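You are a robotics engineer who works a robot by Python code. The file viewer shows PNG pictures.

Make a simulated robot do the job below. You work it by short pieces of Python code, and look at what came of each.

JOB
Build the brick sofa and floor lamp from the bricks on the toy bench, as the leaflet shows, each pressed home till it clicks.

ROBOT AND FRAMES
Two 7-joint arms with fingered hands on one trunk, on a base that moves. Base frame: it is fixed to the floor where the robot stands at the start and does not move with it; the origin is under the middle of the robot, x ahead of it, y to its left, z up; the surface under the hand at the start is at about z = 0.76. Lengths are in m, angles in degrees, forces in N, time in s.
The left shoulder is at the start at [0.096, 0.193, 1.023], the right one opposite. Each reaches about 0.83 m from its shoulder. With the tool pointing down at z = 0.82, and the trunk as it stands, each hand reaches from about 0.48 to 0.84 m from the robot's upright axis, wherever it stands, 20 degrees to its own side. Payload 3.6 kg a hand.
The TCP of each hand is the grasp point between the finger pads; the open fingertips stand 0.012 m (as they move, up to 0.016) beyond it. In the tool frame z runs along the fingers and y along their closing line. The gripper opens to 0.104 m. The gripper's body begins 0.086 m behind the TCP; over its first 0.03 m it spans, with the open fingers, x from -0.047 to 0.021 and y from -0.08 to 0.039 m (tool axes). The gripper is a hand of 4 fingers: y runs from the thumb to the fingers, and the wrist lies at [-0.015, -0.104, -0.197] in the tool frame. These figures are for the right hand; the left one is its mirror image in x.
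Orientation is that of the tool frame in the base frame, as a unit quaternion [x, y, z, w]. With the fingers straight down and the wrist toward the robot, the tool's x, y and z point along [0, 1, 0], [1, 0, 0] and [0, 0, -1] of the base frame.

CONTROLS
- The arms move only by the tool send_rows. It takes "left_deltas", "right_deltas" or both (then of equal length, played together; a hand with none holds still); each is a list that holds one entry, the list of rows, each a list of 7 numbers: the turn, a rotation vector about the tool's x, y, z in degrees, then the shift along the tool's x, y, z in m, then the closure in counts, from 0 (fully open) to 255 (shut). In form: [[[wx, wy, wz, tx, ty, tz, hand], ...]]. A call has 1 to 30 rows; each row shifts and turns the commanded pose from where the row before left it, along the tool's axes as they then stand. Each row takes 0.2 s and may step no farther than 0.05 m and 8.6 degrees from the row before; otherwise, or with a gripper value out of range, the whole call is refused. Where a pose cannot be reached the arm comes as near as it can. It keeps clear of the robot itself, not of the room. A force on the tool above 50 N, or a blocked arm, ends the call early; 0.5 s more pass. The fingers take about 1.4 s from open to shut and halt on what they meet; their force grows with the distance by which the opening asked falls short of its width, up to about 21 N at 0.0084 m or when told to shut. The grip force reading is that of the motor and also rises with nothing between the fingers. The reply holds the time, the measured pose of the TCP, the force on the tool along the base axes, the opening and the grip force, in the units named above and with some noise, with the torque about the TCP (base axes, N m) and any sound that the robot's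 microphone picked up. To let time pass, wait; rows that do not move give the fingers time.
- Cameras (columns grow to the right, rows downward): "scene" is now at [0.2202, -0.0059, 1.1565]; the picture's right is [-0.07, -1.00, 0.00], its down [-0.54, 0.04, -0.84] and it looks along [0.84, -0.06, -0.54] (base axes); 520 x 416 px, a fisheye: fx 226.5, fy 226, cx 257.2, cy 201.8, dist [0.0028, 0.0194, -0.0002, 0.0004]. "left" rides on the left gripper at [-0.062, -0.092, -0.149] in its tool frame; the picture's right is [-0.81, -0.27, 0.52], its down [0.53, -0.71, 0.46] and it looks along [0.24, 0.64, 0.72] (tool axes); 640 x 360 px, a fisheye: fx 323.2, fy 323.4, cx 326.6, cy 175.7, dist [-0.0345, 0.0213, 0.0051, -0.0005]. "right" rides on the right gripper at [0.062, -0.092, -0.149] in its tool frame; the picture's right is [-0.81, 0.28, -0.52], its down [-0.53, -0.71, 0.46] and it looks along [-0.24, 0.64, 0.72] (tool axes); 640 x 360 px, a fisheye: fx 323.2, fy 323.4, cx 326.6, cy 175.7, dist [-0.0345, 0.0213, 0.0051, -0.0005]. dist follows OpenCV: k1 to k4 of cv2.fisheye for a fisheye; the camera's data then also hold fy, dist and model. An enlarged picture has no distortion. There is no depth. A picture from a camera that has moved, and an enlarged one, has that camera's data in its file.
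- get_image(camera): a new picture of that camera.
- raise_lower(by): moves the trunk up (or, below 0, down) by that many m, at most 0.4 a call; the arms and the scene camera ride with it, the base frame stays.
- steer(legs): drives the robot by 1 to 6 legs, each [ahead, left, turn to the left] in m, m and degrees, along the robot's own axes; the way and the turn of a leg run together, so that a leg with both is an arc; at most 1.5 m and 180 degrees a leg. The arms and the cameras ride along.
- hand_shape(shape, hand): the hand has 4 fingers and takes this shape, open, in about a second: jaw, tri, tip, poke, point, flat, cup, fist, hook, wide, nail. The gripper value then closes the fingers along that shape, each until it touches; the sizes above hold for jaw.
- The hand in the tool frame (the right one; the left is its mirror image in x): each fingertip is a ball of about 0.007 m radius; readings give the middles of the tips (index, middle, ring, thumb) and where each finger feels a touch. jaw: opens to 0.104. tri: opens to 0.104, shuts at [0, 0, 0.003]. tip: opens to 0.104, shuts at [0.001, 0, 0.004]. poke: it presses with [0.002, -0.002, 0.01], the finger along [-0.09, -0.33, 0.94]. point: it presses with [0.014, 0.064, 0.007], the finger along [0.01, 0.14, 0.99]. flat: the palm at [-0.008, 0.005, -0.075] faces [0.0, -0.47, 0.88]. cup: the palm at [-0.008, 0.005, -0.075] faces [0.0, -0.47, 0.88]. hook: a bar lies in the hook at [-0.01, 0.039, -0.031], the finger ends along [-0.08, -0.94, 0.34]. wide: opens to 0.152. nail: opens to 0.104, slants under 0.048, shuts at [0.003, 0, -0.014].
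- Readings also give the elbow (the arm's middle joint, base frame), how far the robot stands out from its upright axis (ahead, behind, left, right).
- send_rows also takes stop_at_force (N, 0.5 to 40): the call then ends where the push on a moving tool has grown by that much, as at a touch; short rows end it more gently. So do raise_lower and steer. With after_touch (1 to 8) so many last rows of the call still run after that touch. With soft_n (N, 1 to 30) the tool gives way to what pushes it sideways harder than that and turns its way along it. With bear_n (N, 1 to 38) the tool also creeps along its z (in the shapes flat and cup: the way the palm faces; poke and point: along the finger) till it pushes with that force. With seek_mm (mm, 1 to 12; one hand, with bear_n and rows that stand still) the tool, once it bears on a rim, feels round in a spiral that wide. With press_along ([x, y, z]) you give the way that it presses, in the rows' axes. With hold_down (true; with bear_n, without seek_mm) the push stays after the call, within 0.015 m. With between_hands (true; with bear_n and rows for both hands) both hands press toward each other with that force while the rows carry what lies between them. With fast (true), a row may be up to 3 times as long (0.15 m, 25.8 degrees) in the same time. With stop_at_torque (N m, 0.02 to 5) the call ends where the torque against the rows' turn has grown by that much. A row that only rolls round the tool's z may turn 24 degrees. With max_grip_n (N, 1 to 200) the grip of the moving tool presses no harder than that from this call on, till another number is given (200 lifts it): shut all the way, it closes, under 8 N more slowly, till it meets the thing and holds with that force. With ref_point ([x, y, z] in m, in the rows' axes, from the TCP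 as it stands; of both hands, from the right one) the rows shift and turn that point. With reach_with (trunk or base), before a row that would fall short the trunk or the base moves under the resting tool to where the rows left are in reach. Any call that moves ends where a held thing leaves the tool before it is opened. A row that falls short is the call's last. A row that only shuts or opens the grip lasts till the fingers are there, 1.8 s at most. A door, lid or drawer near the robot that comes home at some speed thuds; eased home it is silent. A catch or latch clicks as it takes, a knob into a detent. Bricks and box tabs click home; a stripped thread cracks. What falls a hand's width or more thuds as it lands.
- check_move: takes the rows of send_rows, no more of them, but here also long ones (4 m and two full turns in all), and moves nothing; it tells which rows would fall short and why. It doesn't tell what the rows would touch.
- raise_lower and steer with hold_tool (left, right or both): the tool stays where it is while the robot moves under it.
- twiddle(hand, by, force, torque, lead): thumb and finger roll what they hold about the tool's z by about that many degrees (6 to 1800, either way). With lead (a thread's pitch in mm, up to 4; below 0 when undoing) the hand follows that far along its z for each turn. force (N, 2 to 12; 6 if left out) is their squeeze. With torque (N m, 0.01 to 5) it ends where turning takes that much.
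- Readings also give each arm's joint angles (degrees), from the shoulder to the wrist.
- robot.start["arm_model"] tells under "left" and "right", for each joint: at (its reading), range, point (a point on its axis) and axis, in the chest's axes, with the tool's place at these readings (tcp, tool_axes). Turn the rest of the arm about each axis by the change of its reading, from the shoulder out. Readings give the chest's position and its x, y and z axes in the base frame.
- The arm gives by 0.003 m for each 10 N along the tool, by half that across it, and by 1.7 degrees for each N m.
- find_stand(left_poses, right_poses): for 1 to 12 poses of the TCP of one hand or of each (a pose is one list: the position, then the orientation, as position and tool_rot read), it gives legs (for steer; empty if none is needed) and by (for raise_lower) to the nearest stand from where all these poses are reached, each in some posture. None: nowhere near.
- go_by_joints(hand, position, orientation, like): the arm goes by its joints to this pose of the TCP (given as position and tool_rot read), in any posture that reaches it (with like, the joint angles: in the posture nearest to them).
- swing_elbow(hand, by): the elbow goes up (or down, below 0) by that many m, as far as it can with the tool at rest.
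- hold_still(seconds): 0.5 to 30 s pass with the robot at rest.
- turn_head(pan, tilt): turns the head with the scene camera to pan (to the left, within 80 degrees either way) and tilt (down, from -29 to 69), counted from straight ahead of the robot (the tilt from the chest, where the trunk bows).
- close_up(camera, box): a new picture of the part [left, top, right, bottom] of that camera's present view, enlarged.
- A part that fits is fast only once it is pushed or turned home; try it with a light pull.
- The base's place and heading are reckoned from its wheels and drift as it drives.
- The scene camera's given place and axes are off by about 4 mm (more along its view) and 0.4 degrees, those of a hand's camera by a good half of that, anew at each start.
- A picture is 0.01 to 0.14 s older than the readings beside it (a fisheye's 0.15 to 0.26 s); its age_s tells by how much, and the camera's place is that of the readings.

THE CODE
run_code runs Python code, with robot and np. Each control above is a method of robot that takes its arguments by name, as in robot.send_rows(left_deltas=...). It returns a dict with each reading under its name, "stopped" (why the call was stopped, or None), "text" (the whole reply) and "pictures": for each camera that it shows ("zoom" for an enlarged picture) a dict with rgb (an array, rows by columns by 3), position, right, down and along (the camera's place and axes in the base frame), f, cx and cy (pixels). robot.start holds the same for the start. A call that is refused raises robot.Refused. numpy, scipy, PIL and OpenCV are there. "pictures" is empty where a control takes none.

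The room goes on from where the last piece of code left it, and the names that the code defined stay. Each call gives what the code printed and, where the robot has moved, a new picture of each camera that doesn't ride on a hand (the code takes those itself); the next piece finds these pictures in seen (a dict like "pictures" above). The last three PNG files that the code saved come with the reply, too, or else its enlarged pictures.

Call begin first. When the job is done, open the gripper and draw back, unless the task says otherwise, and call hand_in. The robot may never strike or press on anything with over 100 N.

Request:
begin()

```text
The code runs in /workdir/runs/start0.
clock: 0.0
left_position: [0.4815, 0.2887, 1.0735]
left_tool_rot: [0.707, 0.707, 0.001, 0.0]
left_contact_force: [0.0, -0.2, -0.8]
left_wrist_torque: [-0.03, 0.03, 0.02]
left_grip_width: 0.1037
left_grasp_force: 0.0
left_shape: jaw
left_fingertips: [[-0.0064, 0.0579, 0.0029], [0.011, 0.0592, 0.0039], [0.0283, 0.0599, 0.0], [0.0004, -0.0581, 0.0022]]
left_joint angles: [126.2, 59.1, -35.8, 110.4, 78.8, -115.2, 39.9]
left_elbow: [0.2732, 0.4504, 1.0438]
right_position: [0.5176, -0.2088, 0.9755]
right_tool_rot: [0.707, 0.707, 0.0, 0.0]
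right_contact_force: [-0.7, 0.6, 0.6]
right_wrist_torque: [-0.01, -0.01, 0.0]
right_grip_width: 0.1037
right_grasp_force: 0.0
right_shape: jaw
right_fingertips: [[0.006, 0.0583, 0.0029], [-0.0116, 0.0592, 0.0044], [-0.0282, 0.0589, 0.0], [0.0003, -0.0593, 0.0025]]
right_joint angles: [112.2, 50.6, -39.5, 119.6, -114.1, 109.1, -129.1]
right_elbow: [0.3071, -0.4231, 0.9923]
trunk travel left (down, up): [-0.25, 0.286]
robot x, y, heading: [-0.0007, -0.0019, 0.0]
stands out: [0.593, 0.292, 0.529, 0.5]
chest position: [0.0806, -0.0003, 1.0344]
chest axes: [[0.8012, 0.0, -0.5984], [0.0, 1.0, 0.0], [0.5984, 0.0, 0.8012]]
head pan, tilt: [-3.8, 32.8]
at 0 s; pictures: scene
```

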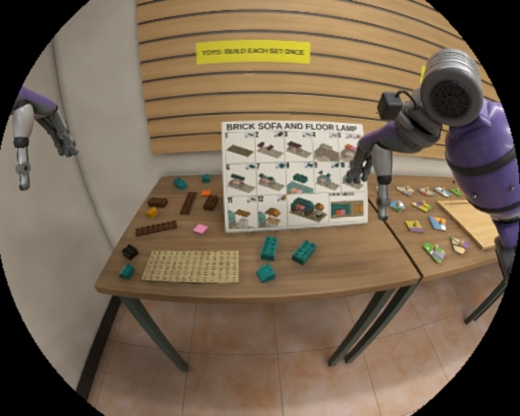

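```python
from PIL import Image
import cv2
def save(p,name): Image.fromarray(p['rgb']).save(name)
r=robot.close_up(camera='scene',box=[215,115,375,240]); print(r['text']); print(r['pictures']['zoom']['rgb'].shape)
save(r['pictures']['zoom'],'a.png')
r=robot.close_up(camera='scene',box=[105,160,265,295]); save(r['pictures']['zoom'],'b.png')
print({k:v for k,v in r['pictures']['zoom'].items() if k!='rgb'})
print(robot.start.keys()); print(robot.start['arm_model'])
```

```text
2.86 times; it has an f, cx and cy of its own
(520, 520, 3)
{'position': array([ 0.2202, -0.0059,  1.1565]), 'right': array([-0.0657, -0.9978,  0.    ]), 'down': array([-0.5401,  0.0355, -0.8408]), 'along': array([ 0.839 , -0.0552, -0.5413]), 'f': 589.5, 'cx': 498.3, 'cy': 171.9, 'age_s': 0.212}
dict_keys(['stopped', 'text', 'clock', 'left_position', 'left_tool_rot', 'left_contact_force', 'left_wrist_torque', 'left_grip_width', 'left_grasp_force', 'left_shape', 'left_fingertips', 'left_joint angles', 'left_elbow', 'right_position', 'right_tool_rot', 'right_contact_force', 'right_wrist_torque', 'right_grip_width', 'right_grasp_force', 'right_shape', 'right_fingertips', 'right_joint angles', 'right_elbow', 'trunk travel left (down, up)', 'robot x, y, heading', 'stands out', 'chest position', 'chest axes', 'head pan, tilt', 'pictures', 'arm_model'])
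{'left': {'at': [126.21, 59.06, -35.82, 110.37, 78.76, -115.17, 39.91], 'range': [[-66.0, 170.0], [-23.0, 147.0], [-147.0, 147.0], [2.0, 144.0], [-164.0, 164.0], [-115.0, 115.0], [-172.0, 172.0]], 'point': [[0.02, 0.1246, 0.0], [0.02, 0.1926, 0.0], [0.0588, 0.2729, 0.0284], [0.1473, 0.4514, 0.1225], [0.1381, 0.4183, 0.2128], [0.0963, 0.3046, 0.3667], [0.1491, 0.3046, 0.3513]], 'axis': [[0.0, -1.0, 0.0], [-0.5908, 0.0, 0.8068], [-0.4148, -0.8577, -0.3037], [0.9069, -0.4169, -0.0613], [0.2138, 0.5807, -0.7856], [-0.1793, -0.7672, -0.6159], [-0.96, -0.0003, 0.2799]], 'slides': [False, False, False, False, False, False, False], 'tcp': [0.298, 0.2897, 0.2711], 'tool_axes': [[-0.0003, 1.0, -0.0001], [0.8013, 0.0003, 0.5983], [0.5983, 0.0001, -0.8013]]}, 'right': {'at': [112.2, 50.65, -39.53, 119.64, -114.06, 109.11, -129.1], 'range': [[-66.0, 170.0], [-23.0, 147.0], [-147.0, 147.0], [2.0, 144.0], [-164.0, 164.0], [-115.0, 115.0], [-172.0, 172.0]], 'point': [[0.02, -0.1246, 0.0], [0.02, -0.1926, 0.0], [0.075, -0.265, 0.0224], [0.208, -0.4221, 0.101], [0.2116, -0.3683, 0.1812], [0.1827, -0.2247, 0.3112], [0.2355, -0.2247, 0.2959]], 'axis': [[0.0, -1.0, 0.0], [0.3779, 0.0, -0.9258], [0.5871, -0.7732, 0.2396], [-0.7927, -0.4891, 0.3639], [-0.1476, 0.7332, 0.6638], [-0.217, 0.6308, -0.745], [0.9601, 0.0, -0.2797]], 'slides': [False, False, False, False, False, False, False], 'tcp': [0.3844, -0.2097, 0.2157], 'tool_axes': [[0.0001, 1.0, 0.0001], [0.8012, -0.0001, 0.5985], [0.5985, 0.0, -0.8012]]}}
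at 0 s; pictures: a.png, b.png
```

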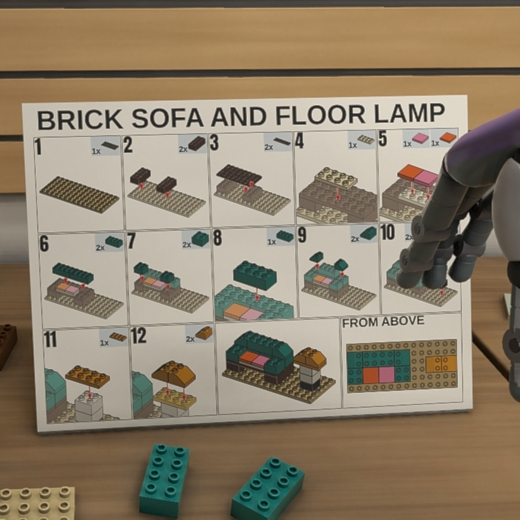

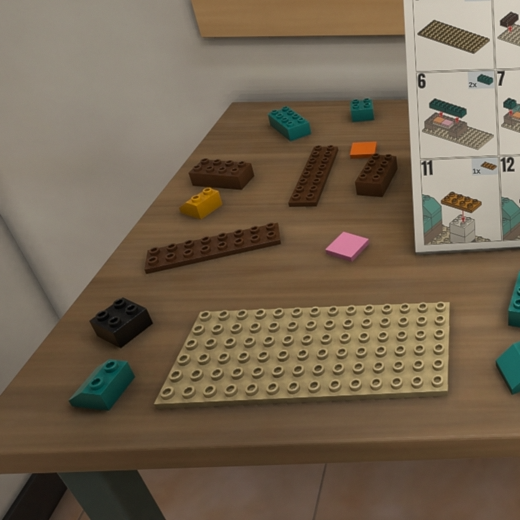

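```python
from scipy.spatial.transform import Rotation as Rot
import time
S={'last':robot.start}
def upd(r):
    if 'left_position' in r: S['last']=r
    return r
def pose(h):
    r=S['last']; return np.array(r[h+'_position'],float), Rot.from_quat(r[h+'_tool_rot'])
def brief(r,h=None):
    for hh in ([h] if h else ['left','right']):
        print(hh,'pos',r[hh+'_position'],'rot',r[hh+'_tool_rot'],'F',r[hh+'_contact_force'],'w',r[hh+'_grip_width'],'gf',r[hh+'_grasp_force'])
    print('stopped',r['stopped'],'clock',r['clock'])
def plan(p0,R0,p1,R1,g,step=0.04,astep=8.0,n=None):
    rv=(R0.inv()*R1).as_rotvec()
    if n is None: n=int(max(1,np.ceil(np.linalg.norm(p1-p0)/step),np.ceil(np.degrees(np.linalg.norm(rv))/astep)))
    rows=[];R=R0
    for i in range(n):
        d=R.inv().apply((p1-p0)/n)
        rows.append([*np.degrees(rv/n),*d,g]); R=R*Rot.from_rotvec(rv/n)
    return [[float(x) for x in r] for r in rows]
p,R=pose('right')
rows=plan(p,R,p+np.array([-0.03,-0.12,0.05]),R,0)
print(robot.check_move(right_deltas=[rows])['text'])
r=upd(robot.send_rows(right_deltas=[rows])); print(r['text'])
```

```text
every row is in reach
right fingertips at the last pose, as now bent (base frame): [[0.545, -0.324, 1.024], [0.546, -0.341, 1.023], [0.546, -0.358, 1.027], [0.428, -0.33, 1.025]]
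clock: 1.3
left_position: [0.4814, 0.2887, 1.0735]
left_tool_rot: [0.707, 0.707, 0.001, 0.0]
left_contact_force: [0.8, 0.6, -0.3]
left_wrist_torque: [-0.01, 0.0, -0.01]
left_grip_width: 0.1037
left_grasp_force: 0.0
left_shape: jaw
left_fingertips: [[-0.0064, 0.0579, 0.0029], [0.011, 0.0592, 0.0039], [0.0283, 0.0599, 0.0], [0.0004, -0.0581, 0.0022]]
left_joint angles: [126.9, 58.8, -35.8, 110.0, 78.8, -115.6, 39.8]
left_elbow: [0.2713, 0.4542, 1.0419]
right_position: [0.4869, -0.3316, 1.0274]
right_tool_rot: [0.706, 0.708, 0.0, -0.001]
right_contact_force: [-0.7, 0.1, 0.5]
right_wrist_torque: [0.01, 0.0, 0.01]
right_grip_width: 0.1037
right_grasp_force: 0.0
right_shape: jaw
right_fingertips: [[0.006, 0.0583, 0.0029], [-0.0116, 0.0592, 0.0044], [-0.0282, 0.0589, 0.0], [0.0003, -0.0593, 0.0025]]
right_joint angles: [118.6, 70.5, -37.4, 112.2, -99.5, 103.2, -146.0]
right_elbow: [0.2171, -0.481, 1.0252]
right joints allow a turn about the tool's z of: [60.0, -20.0]
trunk travel left (down, up): [-0.25, 0.286]
robot x, y, heading: [-0.0007, -0.0019, 0.0]
stands out: [0.562, 0.292, 0.529, 0.555]
chest position: [0.0813, -0.0006, 1.0328]
chest axes: [[0.7995, 0.0, -0.6007], [-0.0001, 1.0, -0.0001], [0.6007, 0.0001, 0.7995]]
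head pan, tilt: [-3.8, 32.8]
at 1 s; pictures: scene
```

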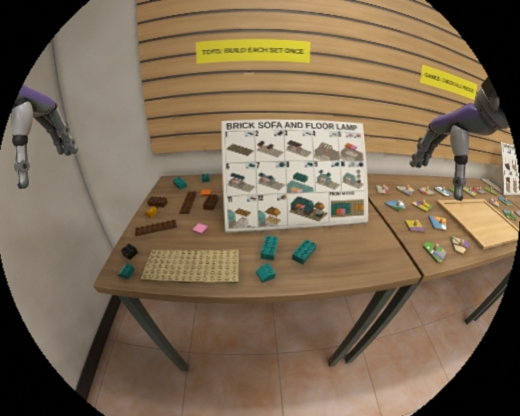

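```python
def zoom(cam,box,name=None):
    r=robot.close_up(camera=cam,box=[int(x) for x in box]); p=r['pictures']['zoom']
    if name: save(p,name)
    return p
def mosaic(ps,name,cols=2):
    ims=[p['rgb'] if isinstance(p,dict) else p for p in ps]
    h=max(i.shape[0] for i in ims);w=max(i.shape[1] for i in ims)
    rows=int(np.ceil(len(ims)/cols))
    M=np.zeros((h*rows,w*cols,3),np.uint8)
    for k,i in enumerate(ims): M[(k//cols)*h:(k//cols)*h+i.shape[0],(k%cols)*w:(k%cols)*w+i.shape[1]]=i
    Image.fromarray(M).save(name)
ps=[zoom('scene',b) for b in [[222,128,292,198],[280,128,350,198],[305,128,375,198],[222,165,292,235],[280,165,350,235],[305,165,375,235]]]
mosaic(ps,'a.png',3)
```

```text
at 1 s; pictures: a.png
```

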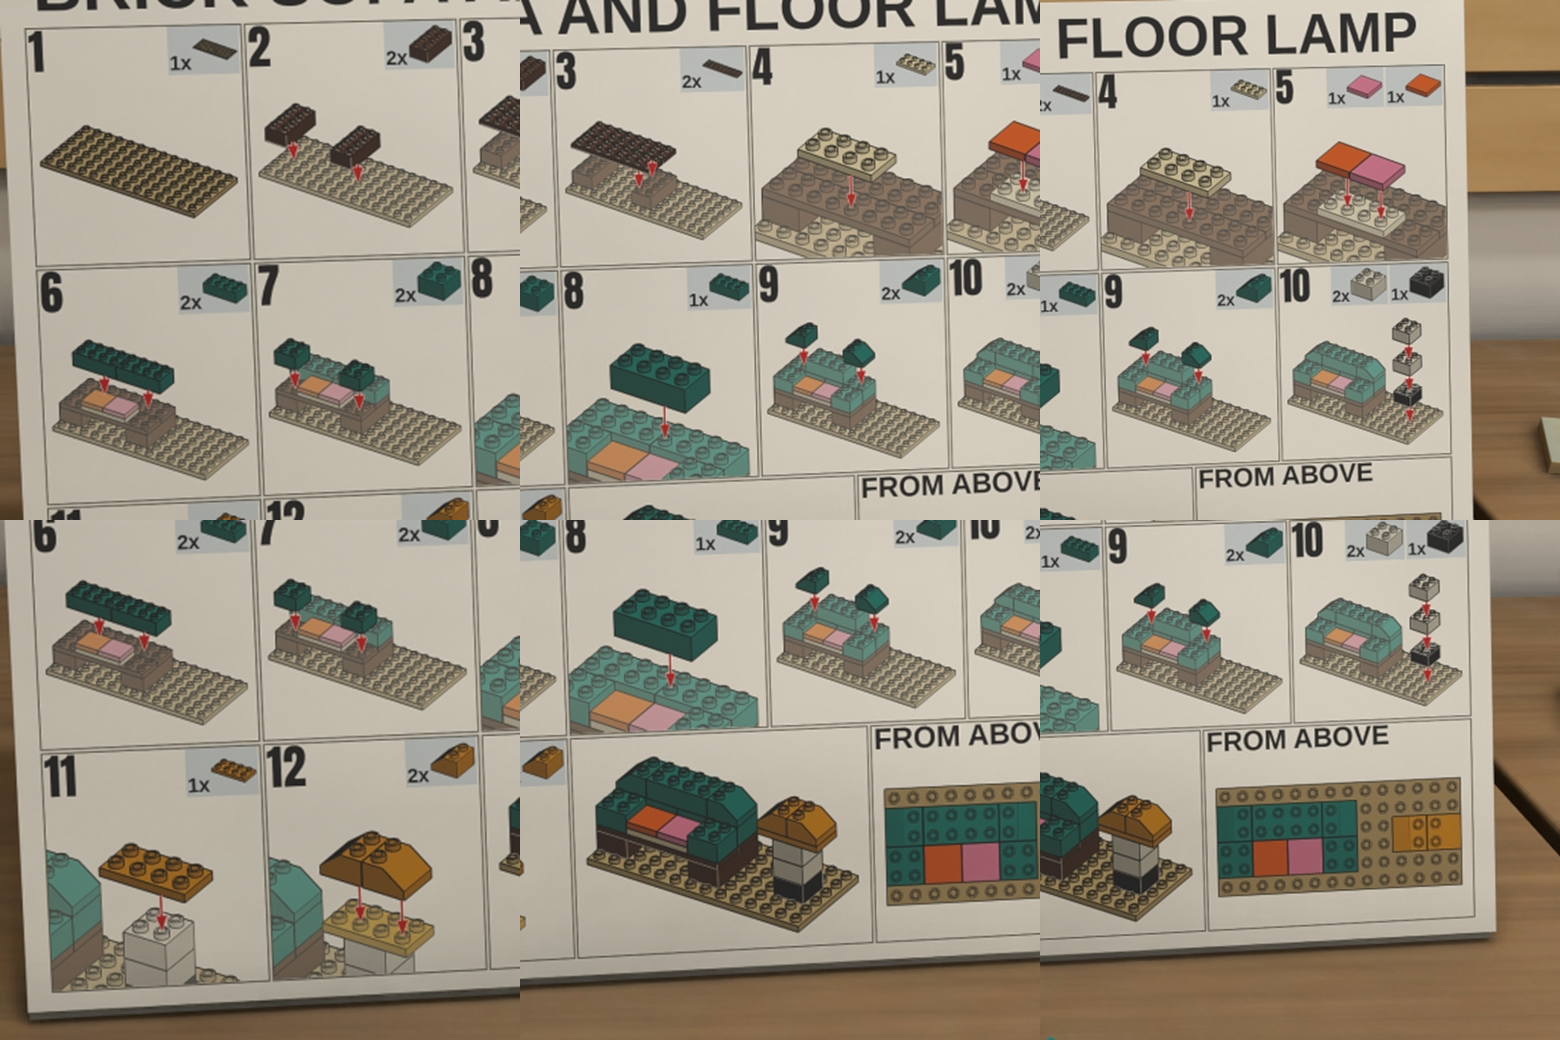

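```python
ps=[zoom('scene',b) for b in [[140,160,230,250],[105,215,195,305],[170,215,260,305],[245,215,335,305],[330,160,420,250],[330,215,420,305]]]
mosaic(ps,'a.png',3)
l=robot.get_image(camera='left');rr=robot.get_image(camera='right')
print(l['text'],l['pictures'].keys())
mosaic([l['pictures']['left'],rr['pictures']['right']],'b.png',2)
print({k:v for k,v in l['pictures']['left'].items() if k!='rgb'})
```

```text
taken dict_keys(['left'])
{'position': array([0.3892, 0.2286, 1.2229]), 'right': array([-0.2755, -0.81  , -0.5178]), 'down': array([-0.7125,  0.5337, -0.4557]), 'along': array([ 0.6454,  0.2434, -0.724 ]), 'f': 323.2, 'cx': 326.6, 'cy': 175.7, 'fy': 323.4, 'dist': array([-0.0345,  0.0213,  0.0051, -0.0005]), 'model': 'fisheye', 'age_s': 0.184}
at 1 s; pictures: a.png, b.png
```

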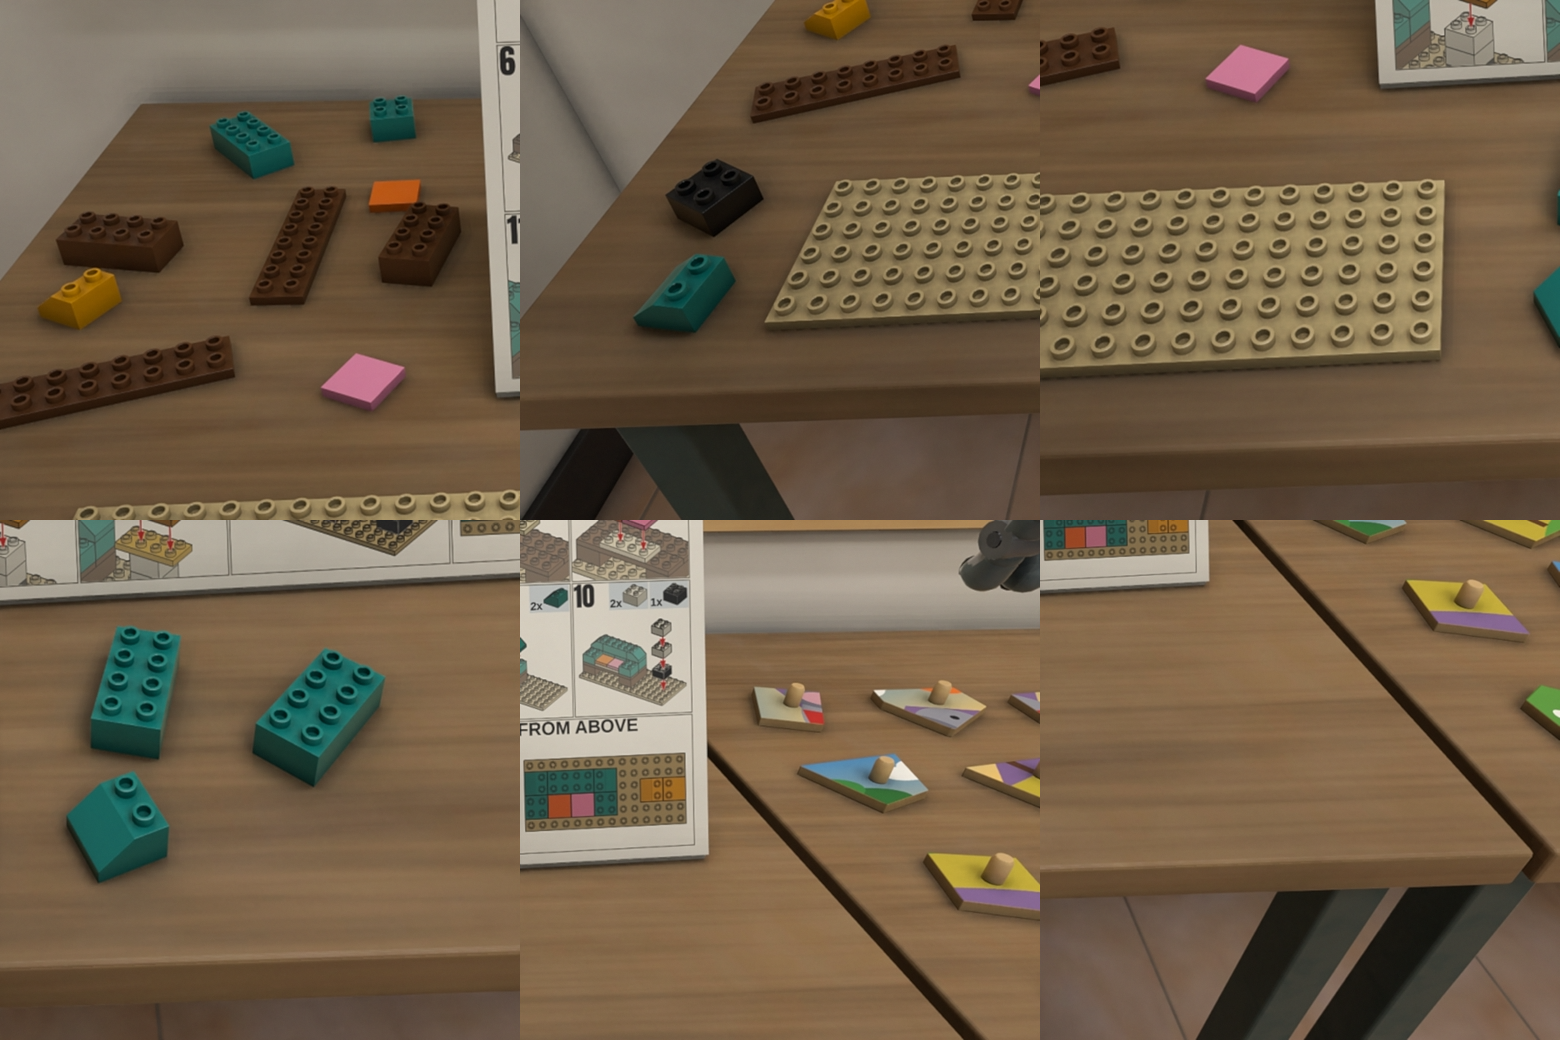

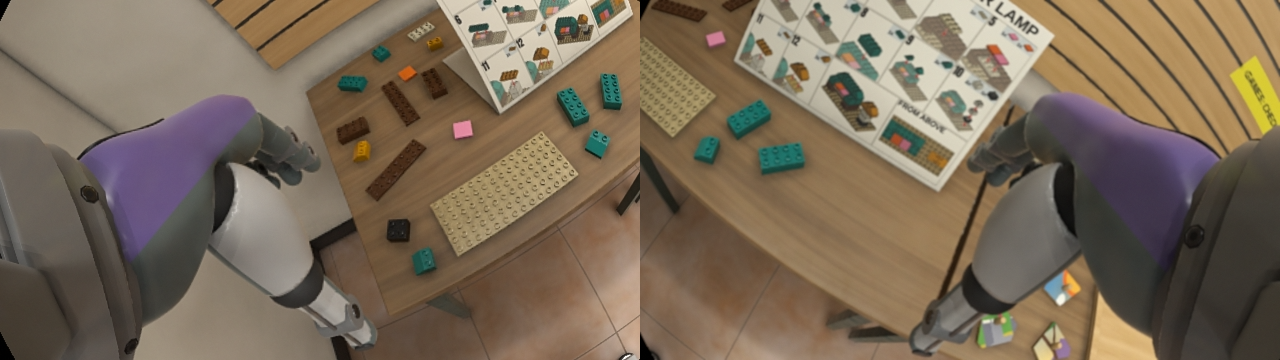

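```python
def ray(p,uv):
    uv=np.atleast_2d(np.array(uv,float))
    fx=p['f'];fy=p.get('fy',fx)
    x=(uv[:,0]-p['cx'])/fx;y=(uv[:,1]-p['cy'])/fy
    if p.get('model')=='fisheye':
        k=p['dist'];td=np.hypot(x,y);th=td.copy()
        for _ in range(20):
            f=th*(1+k[0]*th**2+k[1]*th**4+k[2]*th**6+k[3]*th**8)-td
            df=1+3*k[0]*th**2+5*k[1]*th**4+7*k[2]*th**6+9*k[3]*th**8
            th-=f/df
        s=np.sin(th)/np.maximum(td,1e-9);c=np.stack([x*s,y*s,np.cos(th)],1)
    else:
        c=np.stack([x,y,np.ones_like(x)],1);c/=np.linalg.norm(c,axis=1)[:,None]
    return c@camR(p).T
def camR(p):
    M=np.stack([p['right'],p['down'],p['along']],1)
    u,_,vt=np.linalg.svd(M);return u@vt
def onz(p,uv,z):
    d=ray(p,uv);t=(z-p['position'][2])/d[:,2]
    return np.squeeze(p['position']+d*t[:,None])
def proj(p,X):
    X=np.atleast_2d(np.array(X,float));c=(X-p['position'])@camR(p)
    fx=p['f'];fy=p.get('fy',fx)
    if p.get('model')=='fisheye':
        k=p['dist'];r=np.hypot(c[:,0],c[:,1]);th=np.arctan2(r,c[:,2])
        td=th*(1+k[0]*th**2+k[1]*th**4+k[2]*th**6+k[3]*th**8);s=td/np.maximum(r,1e-12)
        return np.stack([p['cx']+fx*c[:,0]*s,p['cy']+fy*c[:,1]*s],1)
    return np.stack([p['cx']+fx*c[:,0]/c[:,2],p['cy']+fy*c[:,1]/c[:,2]],1)
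def tri(obs):
    A=np.zeros((3,3));b=np.zeros(3)
    for p,uv in obs:
        d=ray(p,uv)[0];M=np.eye(3)-np.outer(d,d);A+=M;b+=M@p['position']
    X=np.linalg.solve(A,b)
    return X,[np.round(proj(p,X)[0]-np.array(uv),1) for p,uv in obs]
np.set_printoptions(precision=4,suppress=True,linewidth=160)
sc0=robot.get_image(camera='scene')['pictures']['scene']
L0=l['pictures']['left'];R0=rr['pictures']['right']
print(onz(sc0,[[142,280],[238,281],[239,251],[152,251]],0.765))
print(onz(L0,[[459,255],[578,175],[543,132],[431,207]],0.765))
print('table',onz(sc0,[[96,288],[418,279],[162,176]],0.76))
print('leaf',onz(sc0,[[224,233],[369,226]],0.76))
r=upd(robot.raise_lower(by=0.2));print(r['text'])
```

```text
[[0.516  0.2336 0.765 ]
 [0.517  0.0152 0.765 ]
 [0.6079 0.0124 0.765 ]
 [0.6104 0.2354 0.765 ]]
[[0.53   0.2388 0.765 ]
 [0.5259 0.0181 0.765 ]
 [0.6199 0.0144 0.765 ]
 [0.6221 0.2403 0.765 ]]
table [[ 0.4845  0.3531  0.76  ]
 [ 0.4601 -0.4117  0.76  ]
 [ 1.0585  0.3418  0.76  ]]
leaf [[ 0.6827  0.0526  0.76  ]
 [ 0.6765 -0.3682  0.76  ]]
clock: 4.3
left_position: [0.4812, 0.2889, 1.2723]
left_tool_rot: [0.707, 0.707, -0.001, -0.001]
left_contact_force: [-0.3, 0.5, 0.0]
left_wrist_torque: [0.02, 0.0, 0.0]
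left_grip_width: 0.1037
left_grasp_force: 0.1
left_shape: jaw
left_fingertips: [[-0.0064, 0.0579, 0.0029], [0.011, 0.0592, 0.0039], [0.0283, 0.0599, 0.0], [0.0004, -0.0581, 0.0022]]
left_joint angles: [112.0, 52.9, -35.3, 102.5, 71.5, -115.5, 34.5]
left_elbow: [0.2644, 0.4329, 1.2394]
right_position: [0.4875, -0.3288, 1.2268]
right_tool_rot: [0.706, 0.708, 0.0, -0.001]
right_contact_force: [-0.1, -0.8, 0.8]
right_wrist_torque: [0.01, 0.02, 0.02]
right_grip_width: 0.1037
right_grasp_force: 0.1
right_shape: jaw
right_fingertips: [[0.006, 0.0583, 0.0029], [-0.0116, 0.0592, 0.0044], [-0.0282, 0.0589, 0.0], [0.0003, -0.0593, 0.0025]]
right_joint angles: [105.4, 63.5, -38.2, 104.6, -105.6, 103.9, -149.5]
right_elbow: [0.2157, -0.4631, 1.2211]
trunk travel left (down, up): [-0.45, 0.086]
robot x, y, heading: [-0.0007, -0.0019, 0.0]
stands out: [0.564, 0.26, 0.51, 0.539]
chest position: [0.04, 0.0001, 1.2265]
chest axes: [[0.9177, 0.0, -0.3972], [0.0, 1.0, 0.0], [0.3972, 0.0, 0.9177]]
head pan, tilt: [-3.8, 32.8]
at 4 s; pictures: scene
```

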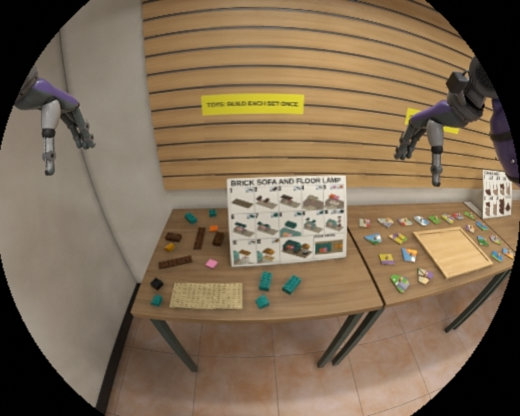

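```python
def img(c): return robot.get_image(camera=c)['pictures'][c]
L1=img('left');R1=img('right');sc1=img('scene')
mosaic([L1,R1],'b.png',2)
print('leaf top L',tri([(sc0,[221,121]),(sc1,[226,177])]))
print('leaf top R',tri([(sc0,[364,124]),(sc1,[346,175])]))
print('leaf bot L',tri([(sc0,[224,233]),(sc1,[231,267])]))
```

```text
leaf top L (array([0.8589, 0.0545, 1.0174]), [array([-0.1,  0. ]), array([ 0.1, -0. ])])
leaf top R (array([ 0.8479, -0.3747,  1.0208]), [array([-0.4, -0.2]), array([0.4, 0.2])])
leaf bot L (array([0.6911, 0.0524, 0.7531]), [array([ 0.5, -0.1]), array([-0.4,  0.1])])
at 4 s; pictures: b.png
```

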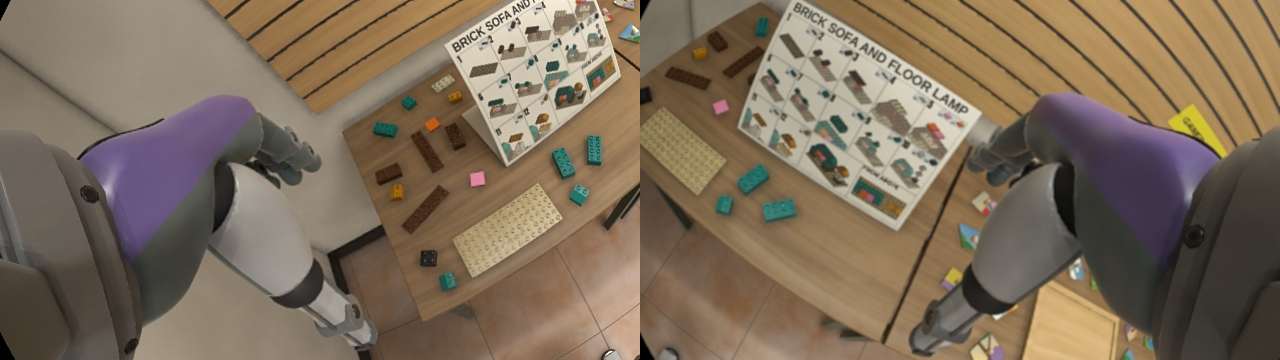

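```python
RD=Rot.from_quat([0.70710678,0.70710678,0,0])
def Rz(a): return Rot.from_euler('z',a,degrees=True)
G={'left':0,'right':0}
def move(h,p1=None,R1=None,g=None,step=0.04,astep=8.0,n=None,check=False,extra=0,**kw):
    p0,R0=pose(h)
    if p1 is None:p1=p0
    if R1 is None:R1=R0
    if g is None:g=G[h]
    rows=plan(p0,R0,np.array(p1,float),R1,g,step,astep,n)+[[0,0,0,0,0,0,g]]*extra
    if check:
        t=robot.check_move(**{h+'_deltas':[rows[:30]]});print(t['text']);return t
    G[h]=g
    for i in range(0,len(rows),30):
        r=upd(robot.send_rows(**{h+'_deltas':[rows[i:i+30]]},**kw))
        if r['stopped']: print('STOPPED',r['stopped']);break
    return r
move('left',[0.78,0.2,1.2],Rz(-30)*RD,check=True)
```

```text
left hand would fall short: row 8, 9 (row 8: the arm is stretched; short by 0.036 m and 3.0 degrees; no clear posture reaches the last pose from here; it does with the base 0.2 m ahead and 0.0 to the left; with reach_with the robot looks for a place from which the rows are in reach)
left fingertips at the last pose, as now bent (base frame): [[0.827, 0.167, 1.199], [0.836, 0.181, 1.198], [0.846, 0.195, 1.202], [0.729, 0.23, 1.2]]
at 4 s; pictures: scene
```

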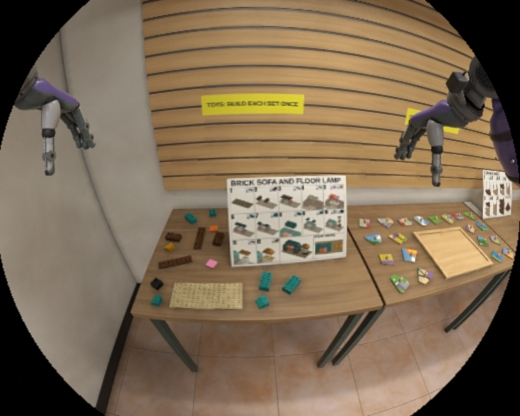

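```python
print('left wall base',onz(sc0,[[118,305],[100,365],[86,405]],0.0))
print('legs',onz(sc0,[[185,371],[332,365],[349,361]],0.0))
r=upd(robot.turn_head(pan=0,tilt=69));print(r['pictures'].keys())
sc=img('scene');print({k:v for k,v in sc.items() if k!='rgb'})
```

```text
left wall base [[0.8821 0.8164 0.    ]
 [0.48   0.8041 0.    ]
 [0.2481 0.8217 0.    ]]
legs [[ 0.5193  0.3245  0.    ]
 [ 0.5024 -0.393   0.    ]
 [ 0.5039 -0.4859  0.    ]]
dict_keys([])
{'position': array([ 0.1328, -0.0001,  1.3115]), 'right': array([-0.0014, -1.    ,  0.    ]), 'down': array([-0.9324,  0.0013, -0.3613]), 'along': array([ 0.3613, -0.0005, -0.9324]), 'f': 226.5, 'cx': 257.2, 'cy': 201.8, 'fy': 226.0, 'dist': array([ 0.0028,  0.0194, -0.0002,  0.0004]), 'model': 'fisheye', 'age_s': 0.189}
at 6 s; pictures: scene
```

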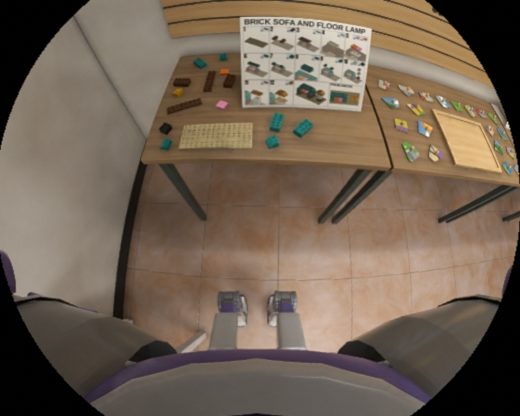

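```python
print('feet',onz(sc,[[232,292],[283,292]],0.05))
r=upd(robot.turn_head(pan=0,tilt=45))
r=upd(robot.steer(legs=[[0.17,0,0]]));print(r['text'])
move('left',[0.80,0.2,1.2],Rz(-30)*RD,check=True)
```

```text
feet [[ 0.0944  0.1371  0.05  ]
 [ 0.0939 -0.1404  0.05  ]]
clock: 8.8
left_position: [0.6552, 0.2924, 1.2725]
left_tool_rot: [0.706, 0.708, -0.001, -0.001]
left_contact_force: [-0.4, 0.1, 0.6]
left_wrist_torque: [-0.05, 0.02, 0.03]
left_grip_width: 0.1037
left_grasp_force: 0.1
left_shape: jaw
left_fingertips: [[-0.0064, 0.0579, 0.0029], [0.011, 0.0592, 0.0039], [0.0283, 0.0599, 0.0], [0.0004, -0.0581, 0.0022]]
left_joint angles: [112.2, 52.9, -35.3, 102.5, 71.5, -115.5, 34.5]
left_elbow: [0.4315, 0.434, 1.2374]
right_position: [0.6629, -0.3287, 1.2272]
right_tool_rot: [0.706, 0.708, 0.001, -0.001]
right_contact_force: [0.3, 0.3, 0.4]
right_wrist_torque: [0.01, 0.04, -0.01]
right_grip_width: 0.1037
right_grasp_force: 0.0
right_shape: jaw
right_fingertips: [[0.006, 0.0583, 0.0029], [-0.0116, 0.0592, 0.0044], [-0.0282, 0.0589, 0.0], [0.0003, -0.0593, 0.0025]]
right_joint angles: [105.6, 63.4, -38.1, 104.6, -105.6, 103.9, -149.5]
right_elbow: [0.3933, -0.4638, 1.2224]
trunk travel left (down, up): [-0.449, 0.088]
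robot x, y, heading: [0.1713, -0.0012, -0.3]
stands out: [0.564, 0.26, 0.51, 0.539]
chest position: [0.2147, -0.0, 1.2257]
chest axes: [[0.9175, 0.0031, -0.3976], [-0.0034, 1.0, 0.0], [0.3976, 0.0013, 0.9176]]
head pan, tilt: [-0.1, 45.1]
every row is in reach
left fingertips at the last pose, as now bent (base frame): [[0.846, 0.165, 1.198], [0.856, 0.179, 1.197], [0.865, 0.193, 1.201], [0.748, 0.228, 1.199]]
at 9 s; pictures: scene
```

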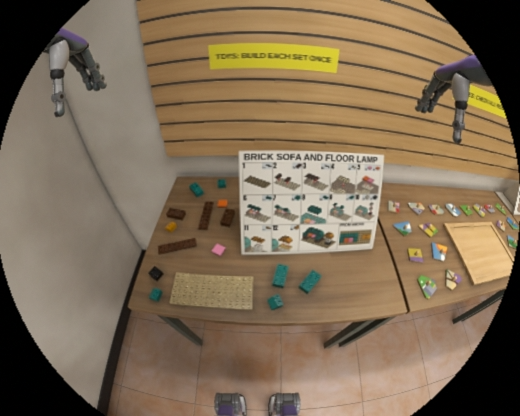

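```python
r=move('left',[0.86,0.2,1.2],Rz(-25)*RD);brief(r,'left')
L2=img('left');save(L2,'b.png')
```

```text
left pos [0.8595, 0.2, 1.2001] rot [0.843, 0.538, 0.0, -0.001] F [0.0, -1.3, 0.5] w 0.1037 gf 0.1
stopped None clock 10.5
at 10 s; pictures: scene, b.png
```

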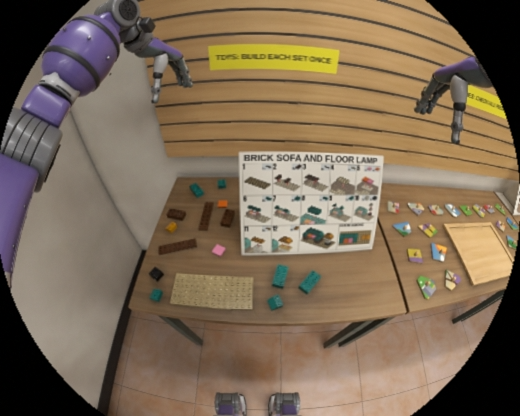

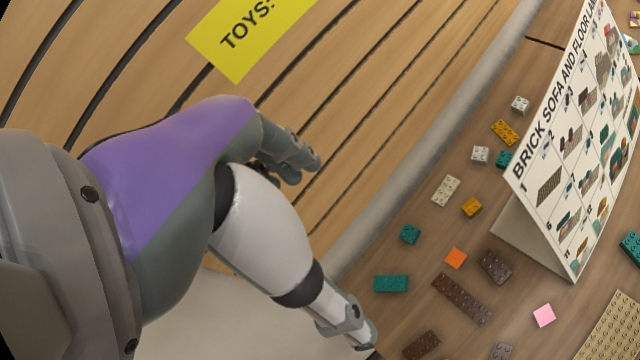

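```python
z=zoom('left',[400,70,600,270],'a.png')
print(z['rgb'].shape)
for n,uv in dict(white1=(520,104),yplate=(505,132),white2=(480,154),teal22b=(504,159),tan=(446,190),yslope2=(472,207),teal22=(410,234),teal24=(391,283),orange=(456,258),brown=(495,266),prop=(490,230),leafbl=(575,283)).items():
    print(n,onz(L2,uv,0.77))
print('back edge',onz(L2,[[527,35],[450,150],[380,245]],0.755))
```

```text
(640, 640, 3)
white1 [ 0.9748 -0.2284  0.77  ]
yplate [ 0.973  -0.1464  0.77  ]
white2 [ 0.9957 -0.0749  0.77  ]
teal22b [ 0.9444 -0.0885  0.77  ]
tan [1.0146 0.028  0.77  ]
yslope2 [0.9477 0.0311 0.77  ]
teal22 [1.0219 0.1412 0.77  ]
teal24 [0.9886 0.2384 0.77  ]
orange [0.9151 0.1281 0.77  ]
brown [0.8447 0.1004 0.77  ]
prop [0.8915 0.0507 0.77  ]
leafbl [0.7018 0.0483 0.77  ]
back edge [[ 1.0543 -0.4706  0.755 ]
 [ 1.0679 -0.0592  0.755 ]
 [ 1.0683  0.1946  0.755 ]]
at 10 s; pictures: a.png
```

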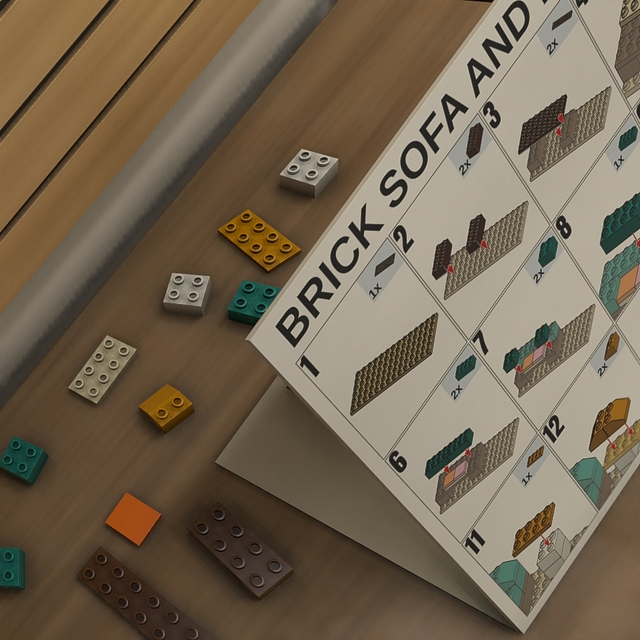

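```python
def P(p,R): return [float(x) for x in p]+[float(x) for x in R.as_quat()]
for yaw in (0,-45,-90,-120):
    for h in ('left',):
        t=robot.find_stand(left_poses=[P([0.975,-0.228,0.775],Rz(yaw)*RD)]);print(yaw,t['text'])
for yaw in (0,45,90):
    t=robot.find_stand(right_poses=[P([0.975,-0.228,0.775],Rz(yaw)*RD)]);print('R',yaw,t['text'])
print(S['last']['left_joint angles'],S['last']['left_elbow'],S['last']['chest position'])
```

```text
0 legs: [[0.3, -0.075, 0.0]]
by: -0.1
-45 legs: [[0.3, -0.075, 0.0]]
by: -0.1
-90 legs: [[0.3, -0.075, 0.0], [0.0, 0.0, -15.0]]
by: -0.1
-120 legs: [[0.3, -0.075, 0.0], [0.0, 0.0, -30.0]]
by: -0.1
R 0 legs: [[0.225, -0.075, 0.0]]
by: 0.0
R 45 legs: [[0.225, 0.0, 0.0]]
by: -0.1
R 90 legs: [[0.3, 0.0, 0.0]]
by: -0.1
[116.8, 25.1, -52.0, 48.2, 68.7, -84.4, -7.0] [0.518, 0.3064, 1.2584] [0.213, 0.0003, 1.2318]
at 10 s; pictures: scene
```

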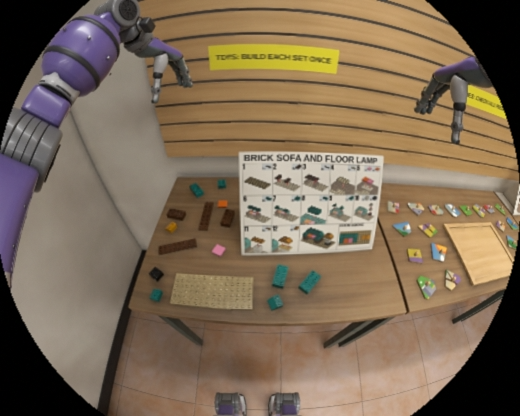

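```python
def rectify(cam,p,O,U,V,w,h,res,maxz=None):
    # plane patch O+u*U+v*V, u in[0,w], v in [0,h]; uses a zoom of camera cam (p = its current full picture)
    cs=np.array([O,O+w*U,O+h*V,O+w*U+h*V]);uv=proj(p,cs)
    lo=uv.min(0)-3;hi=uv.max(0)+3;c=(lo+hi)/2;s=max(hi-lo)/2
    H,W=p['rgb'].shape[:2]
    z=zoom(cam,[max(0,c[0]-s),max(0,c[1]-s),min(W,c[0]+s),min(H,c[1]+s)])
    return warp(z,O,U,V,w,h,res)
def warp(z,O,U,V,w,h,res):
    nu,nv=int(w/res),int(h/res)
    uu,vv=np.meshgrid((np.arange(nu)+.5)*res,(np.arange(nv)+.5)*res)
    X=O+uu.reshape(-1,1)*U+vv.reshape(-1,1)*V
    m=proj(z,X).astype(np.float32).reshape(nv,nu,2)
    return cv2.remap(z['rgb'],m[...,0],m[...,1],cv2.INTER_CUBIC)
r=move('right',[0.60,-0.36,1.02],Rz(20)*RD);brief(r,'right')
R2=img('right');save(R2,'b.png')
```

```text
right pos [0.598, -0.3586, 1.0208] rot [0.577, 0.817, 0.0, 0.003] F [0.7, 0.4, 0.8] w 0.1038 gf 0.0
stopped None clock 12.6
at 13 s; pictures: scene, b.png
```

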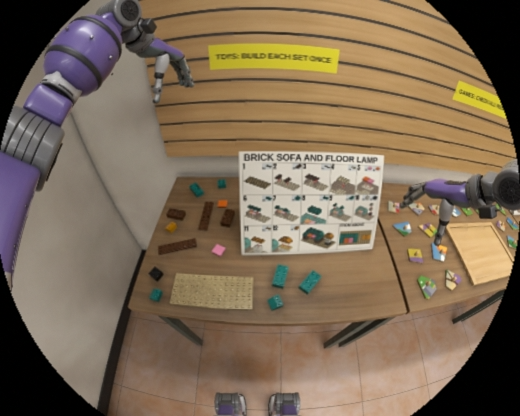

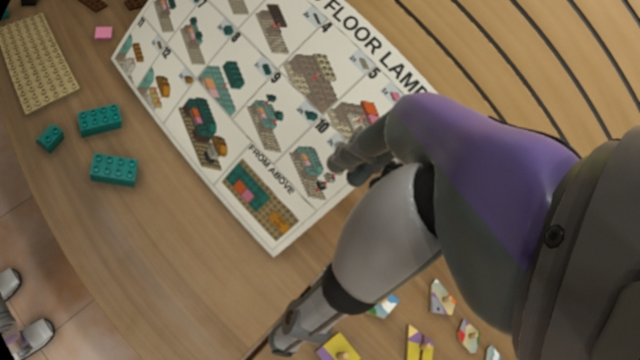

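```python
sc=img('scene')
BL=np.array([0.693,0.051,0.757]);TL=np.array([0.859,0.0545,1.0174]);TR=np.array([0.848,-0.3747,1.0208])
U=(TR-TL)/np.linalg.norm(TR-TL);V=(BL-TL)/np.linalg.norm(BL-TL)
a=rectify('right',R2,TL+0.30*U+0.2*V,U,V,0.14,0.12,0.00018)
b=rectify('right',R2,TL+0.17*U+0.2*V,U,V,0.14,0.12,0.00018)
mosaic([b,a],'a.png',2)
ims=[]
for (u,v) in [(0.08,0.03),(0.165,0.03),(0.25,0.03),(0.335,0.03),(0.0,0.12),(0.08,0.12),(0.25,0.12),(0.335,0.12)]:
    ims.append(rectify('scene',sc,TL+u*U+v*V,U,V,0.1,0.105,0.0002))
mosaic(ims,'b.png',4)
```

```text
at 13 s; pictures: a.png, b.png
```

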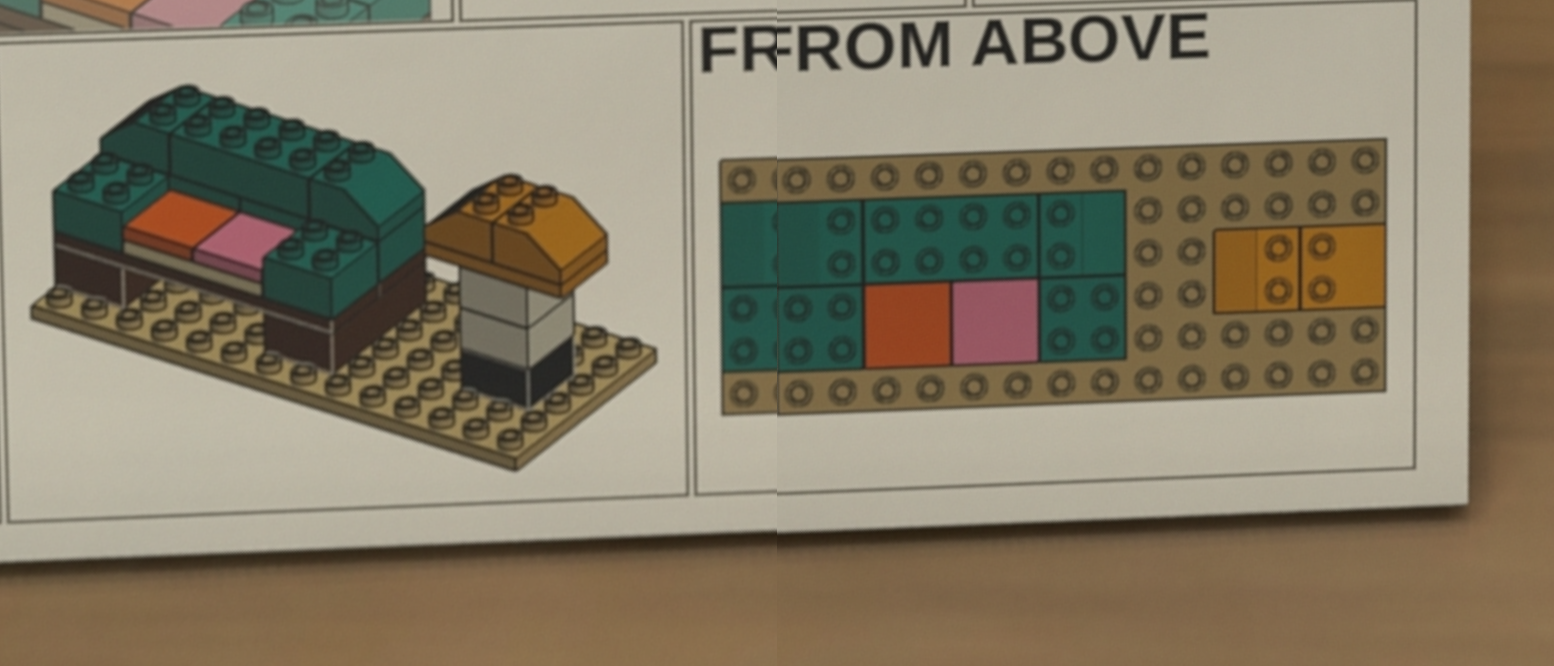

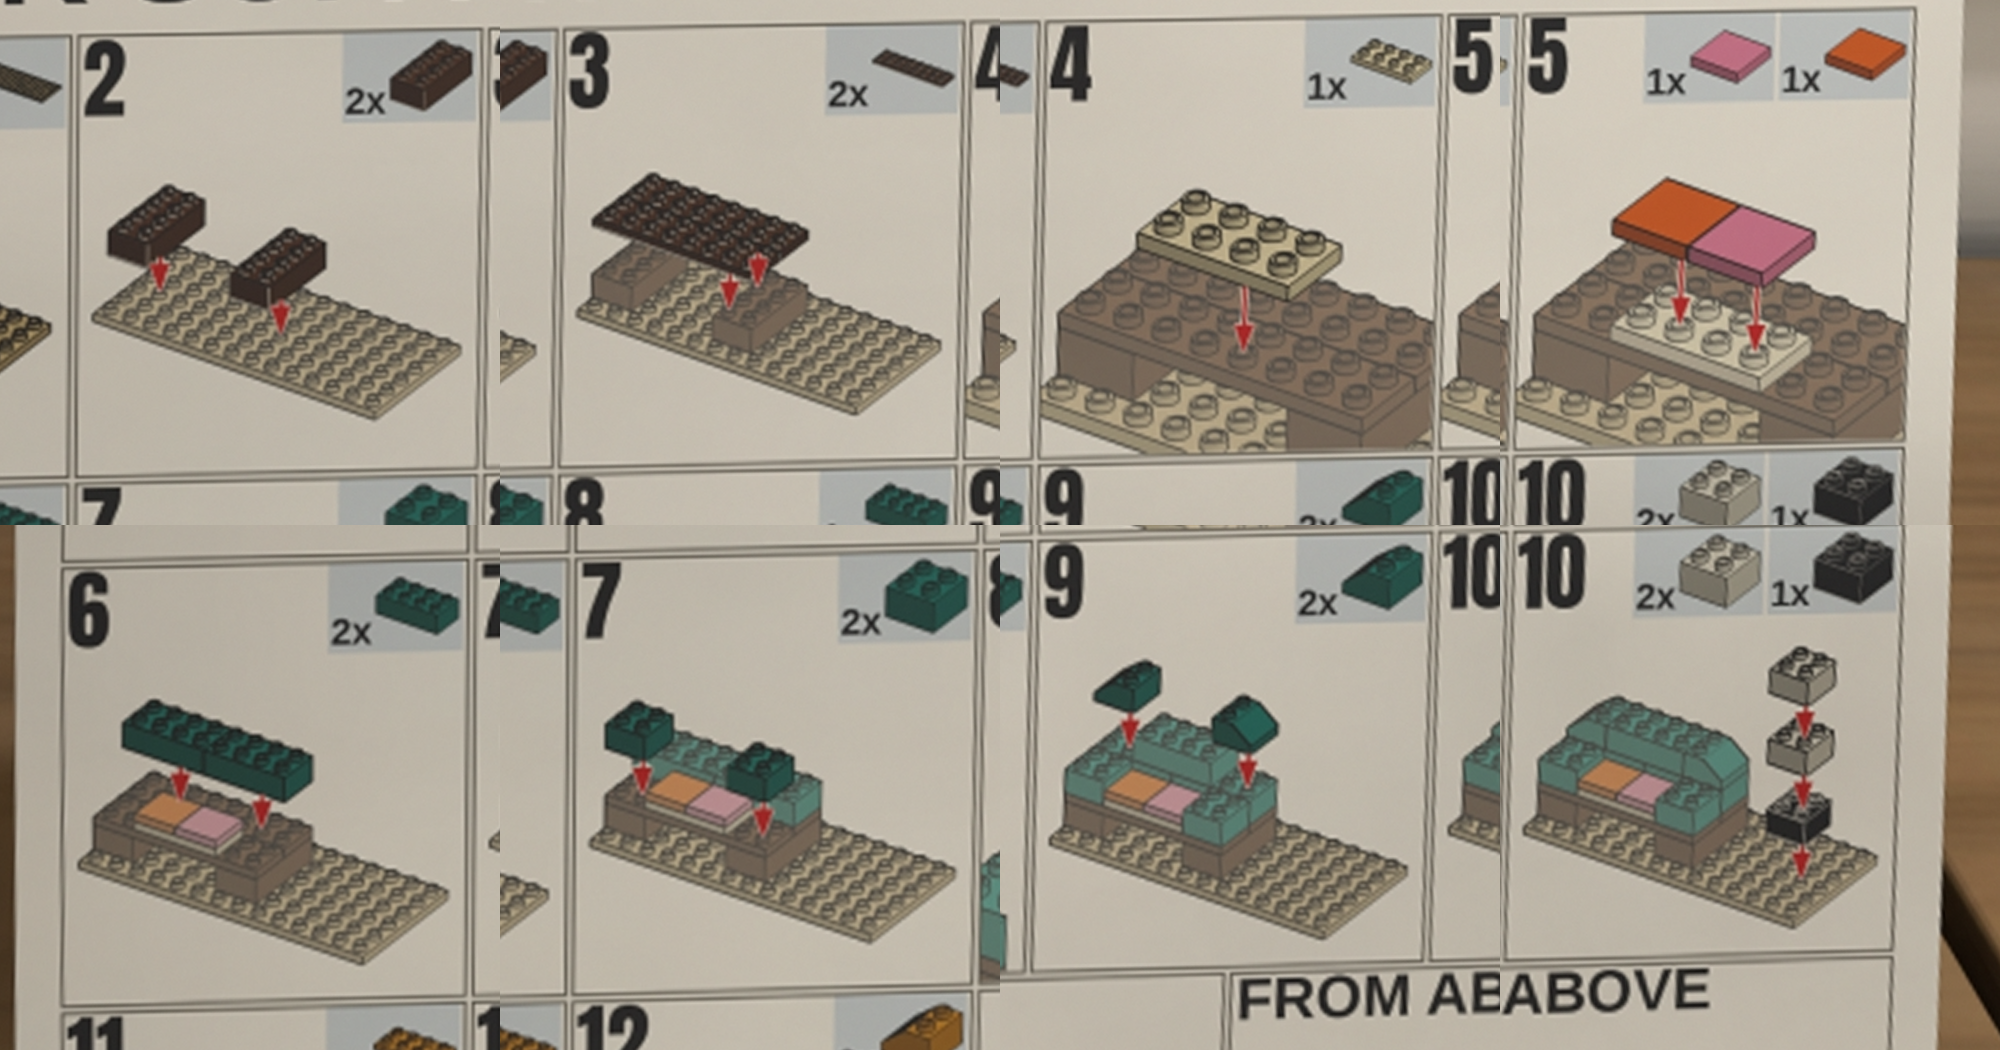

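```python
t=move('right',[0.58,-0.33,1.02],Rz(95)*RD,check=True)
if 'every row' in t['text']:
    r=move('right',[0.58,-0.33,1.02],Rz(95)*RD);print(r['text'])
R3=img('right');save(R3,'b.png')
```

```text
right hand would fall short: row 1, 2, 3, 4, 5, 6, 7, 8, 9, 10 (row 1: joint 7 at its end (1 is at the shoulder); short by 0.002 m and 7.0 degrees; another posture of the arm reaches the last pose; with reach_with the robot looks for a place from which the rows are in reach)
right fingertips at the last pose, as now bent (base frame): [[0.57, -0.273, 1.016], [0.587, -0.271, 1.015], [0.604, -0.269, 1.019], [0.587, -0.389, 1.017]]
at 13 s; pictures: scene, b.png
```

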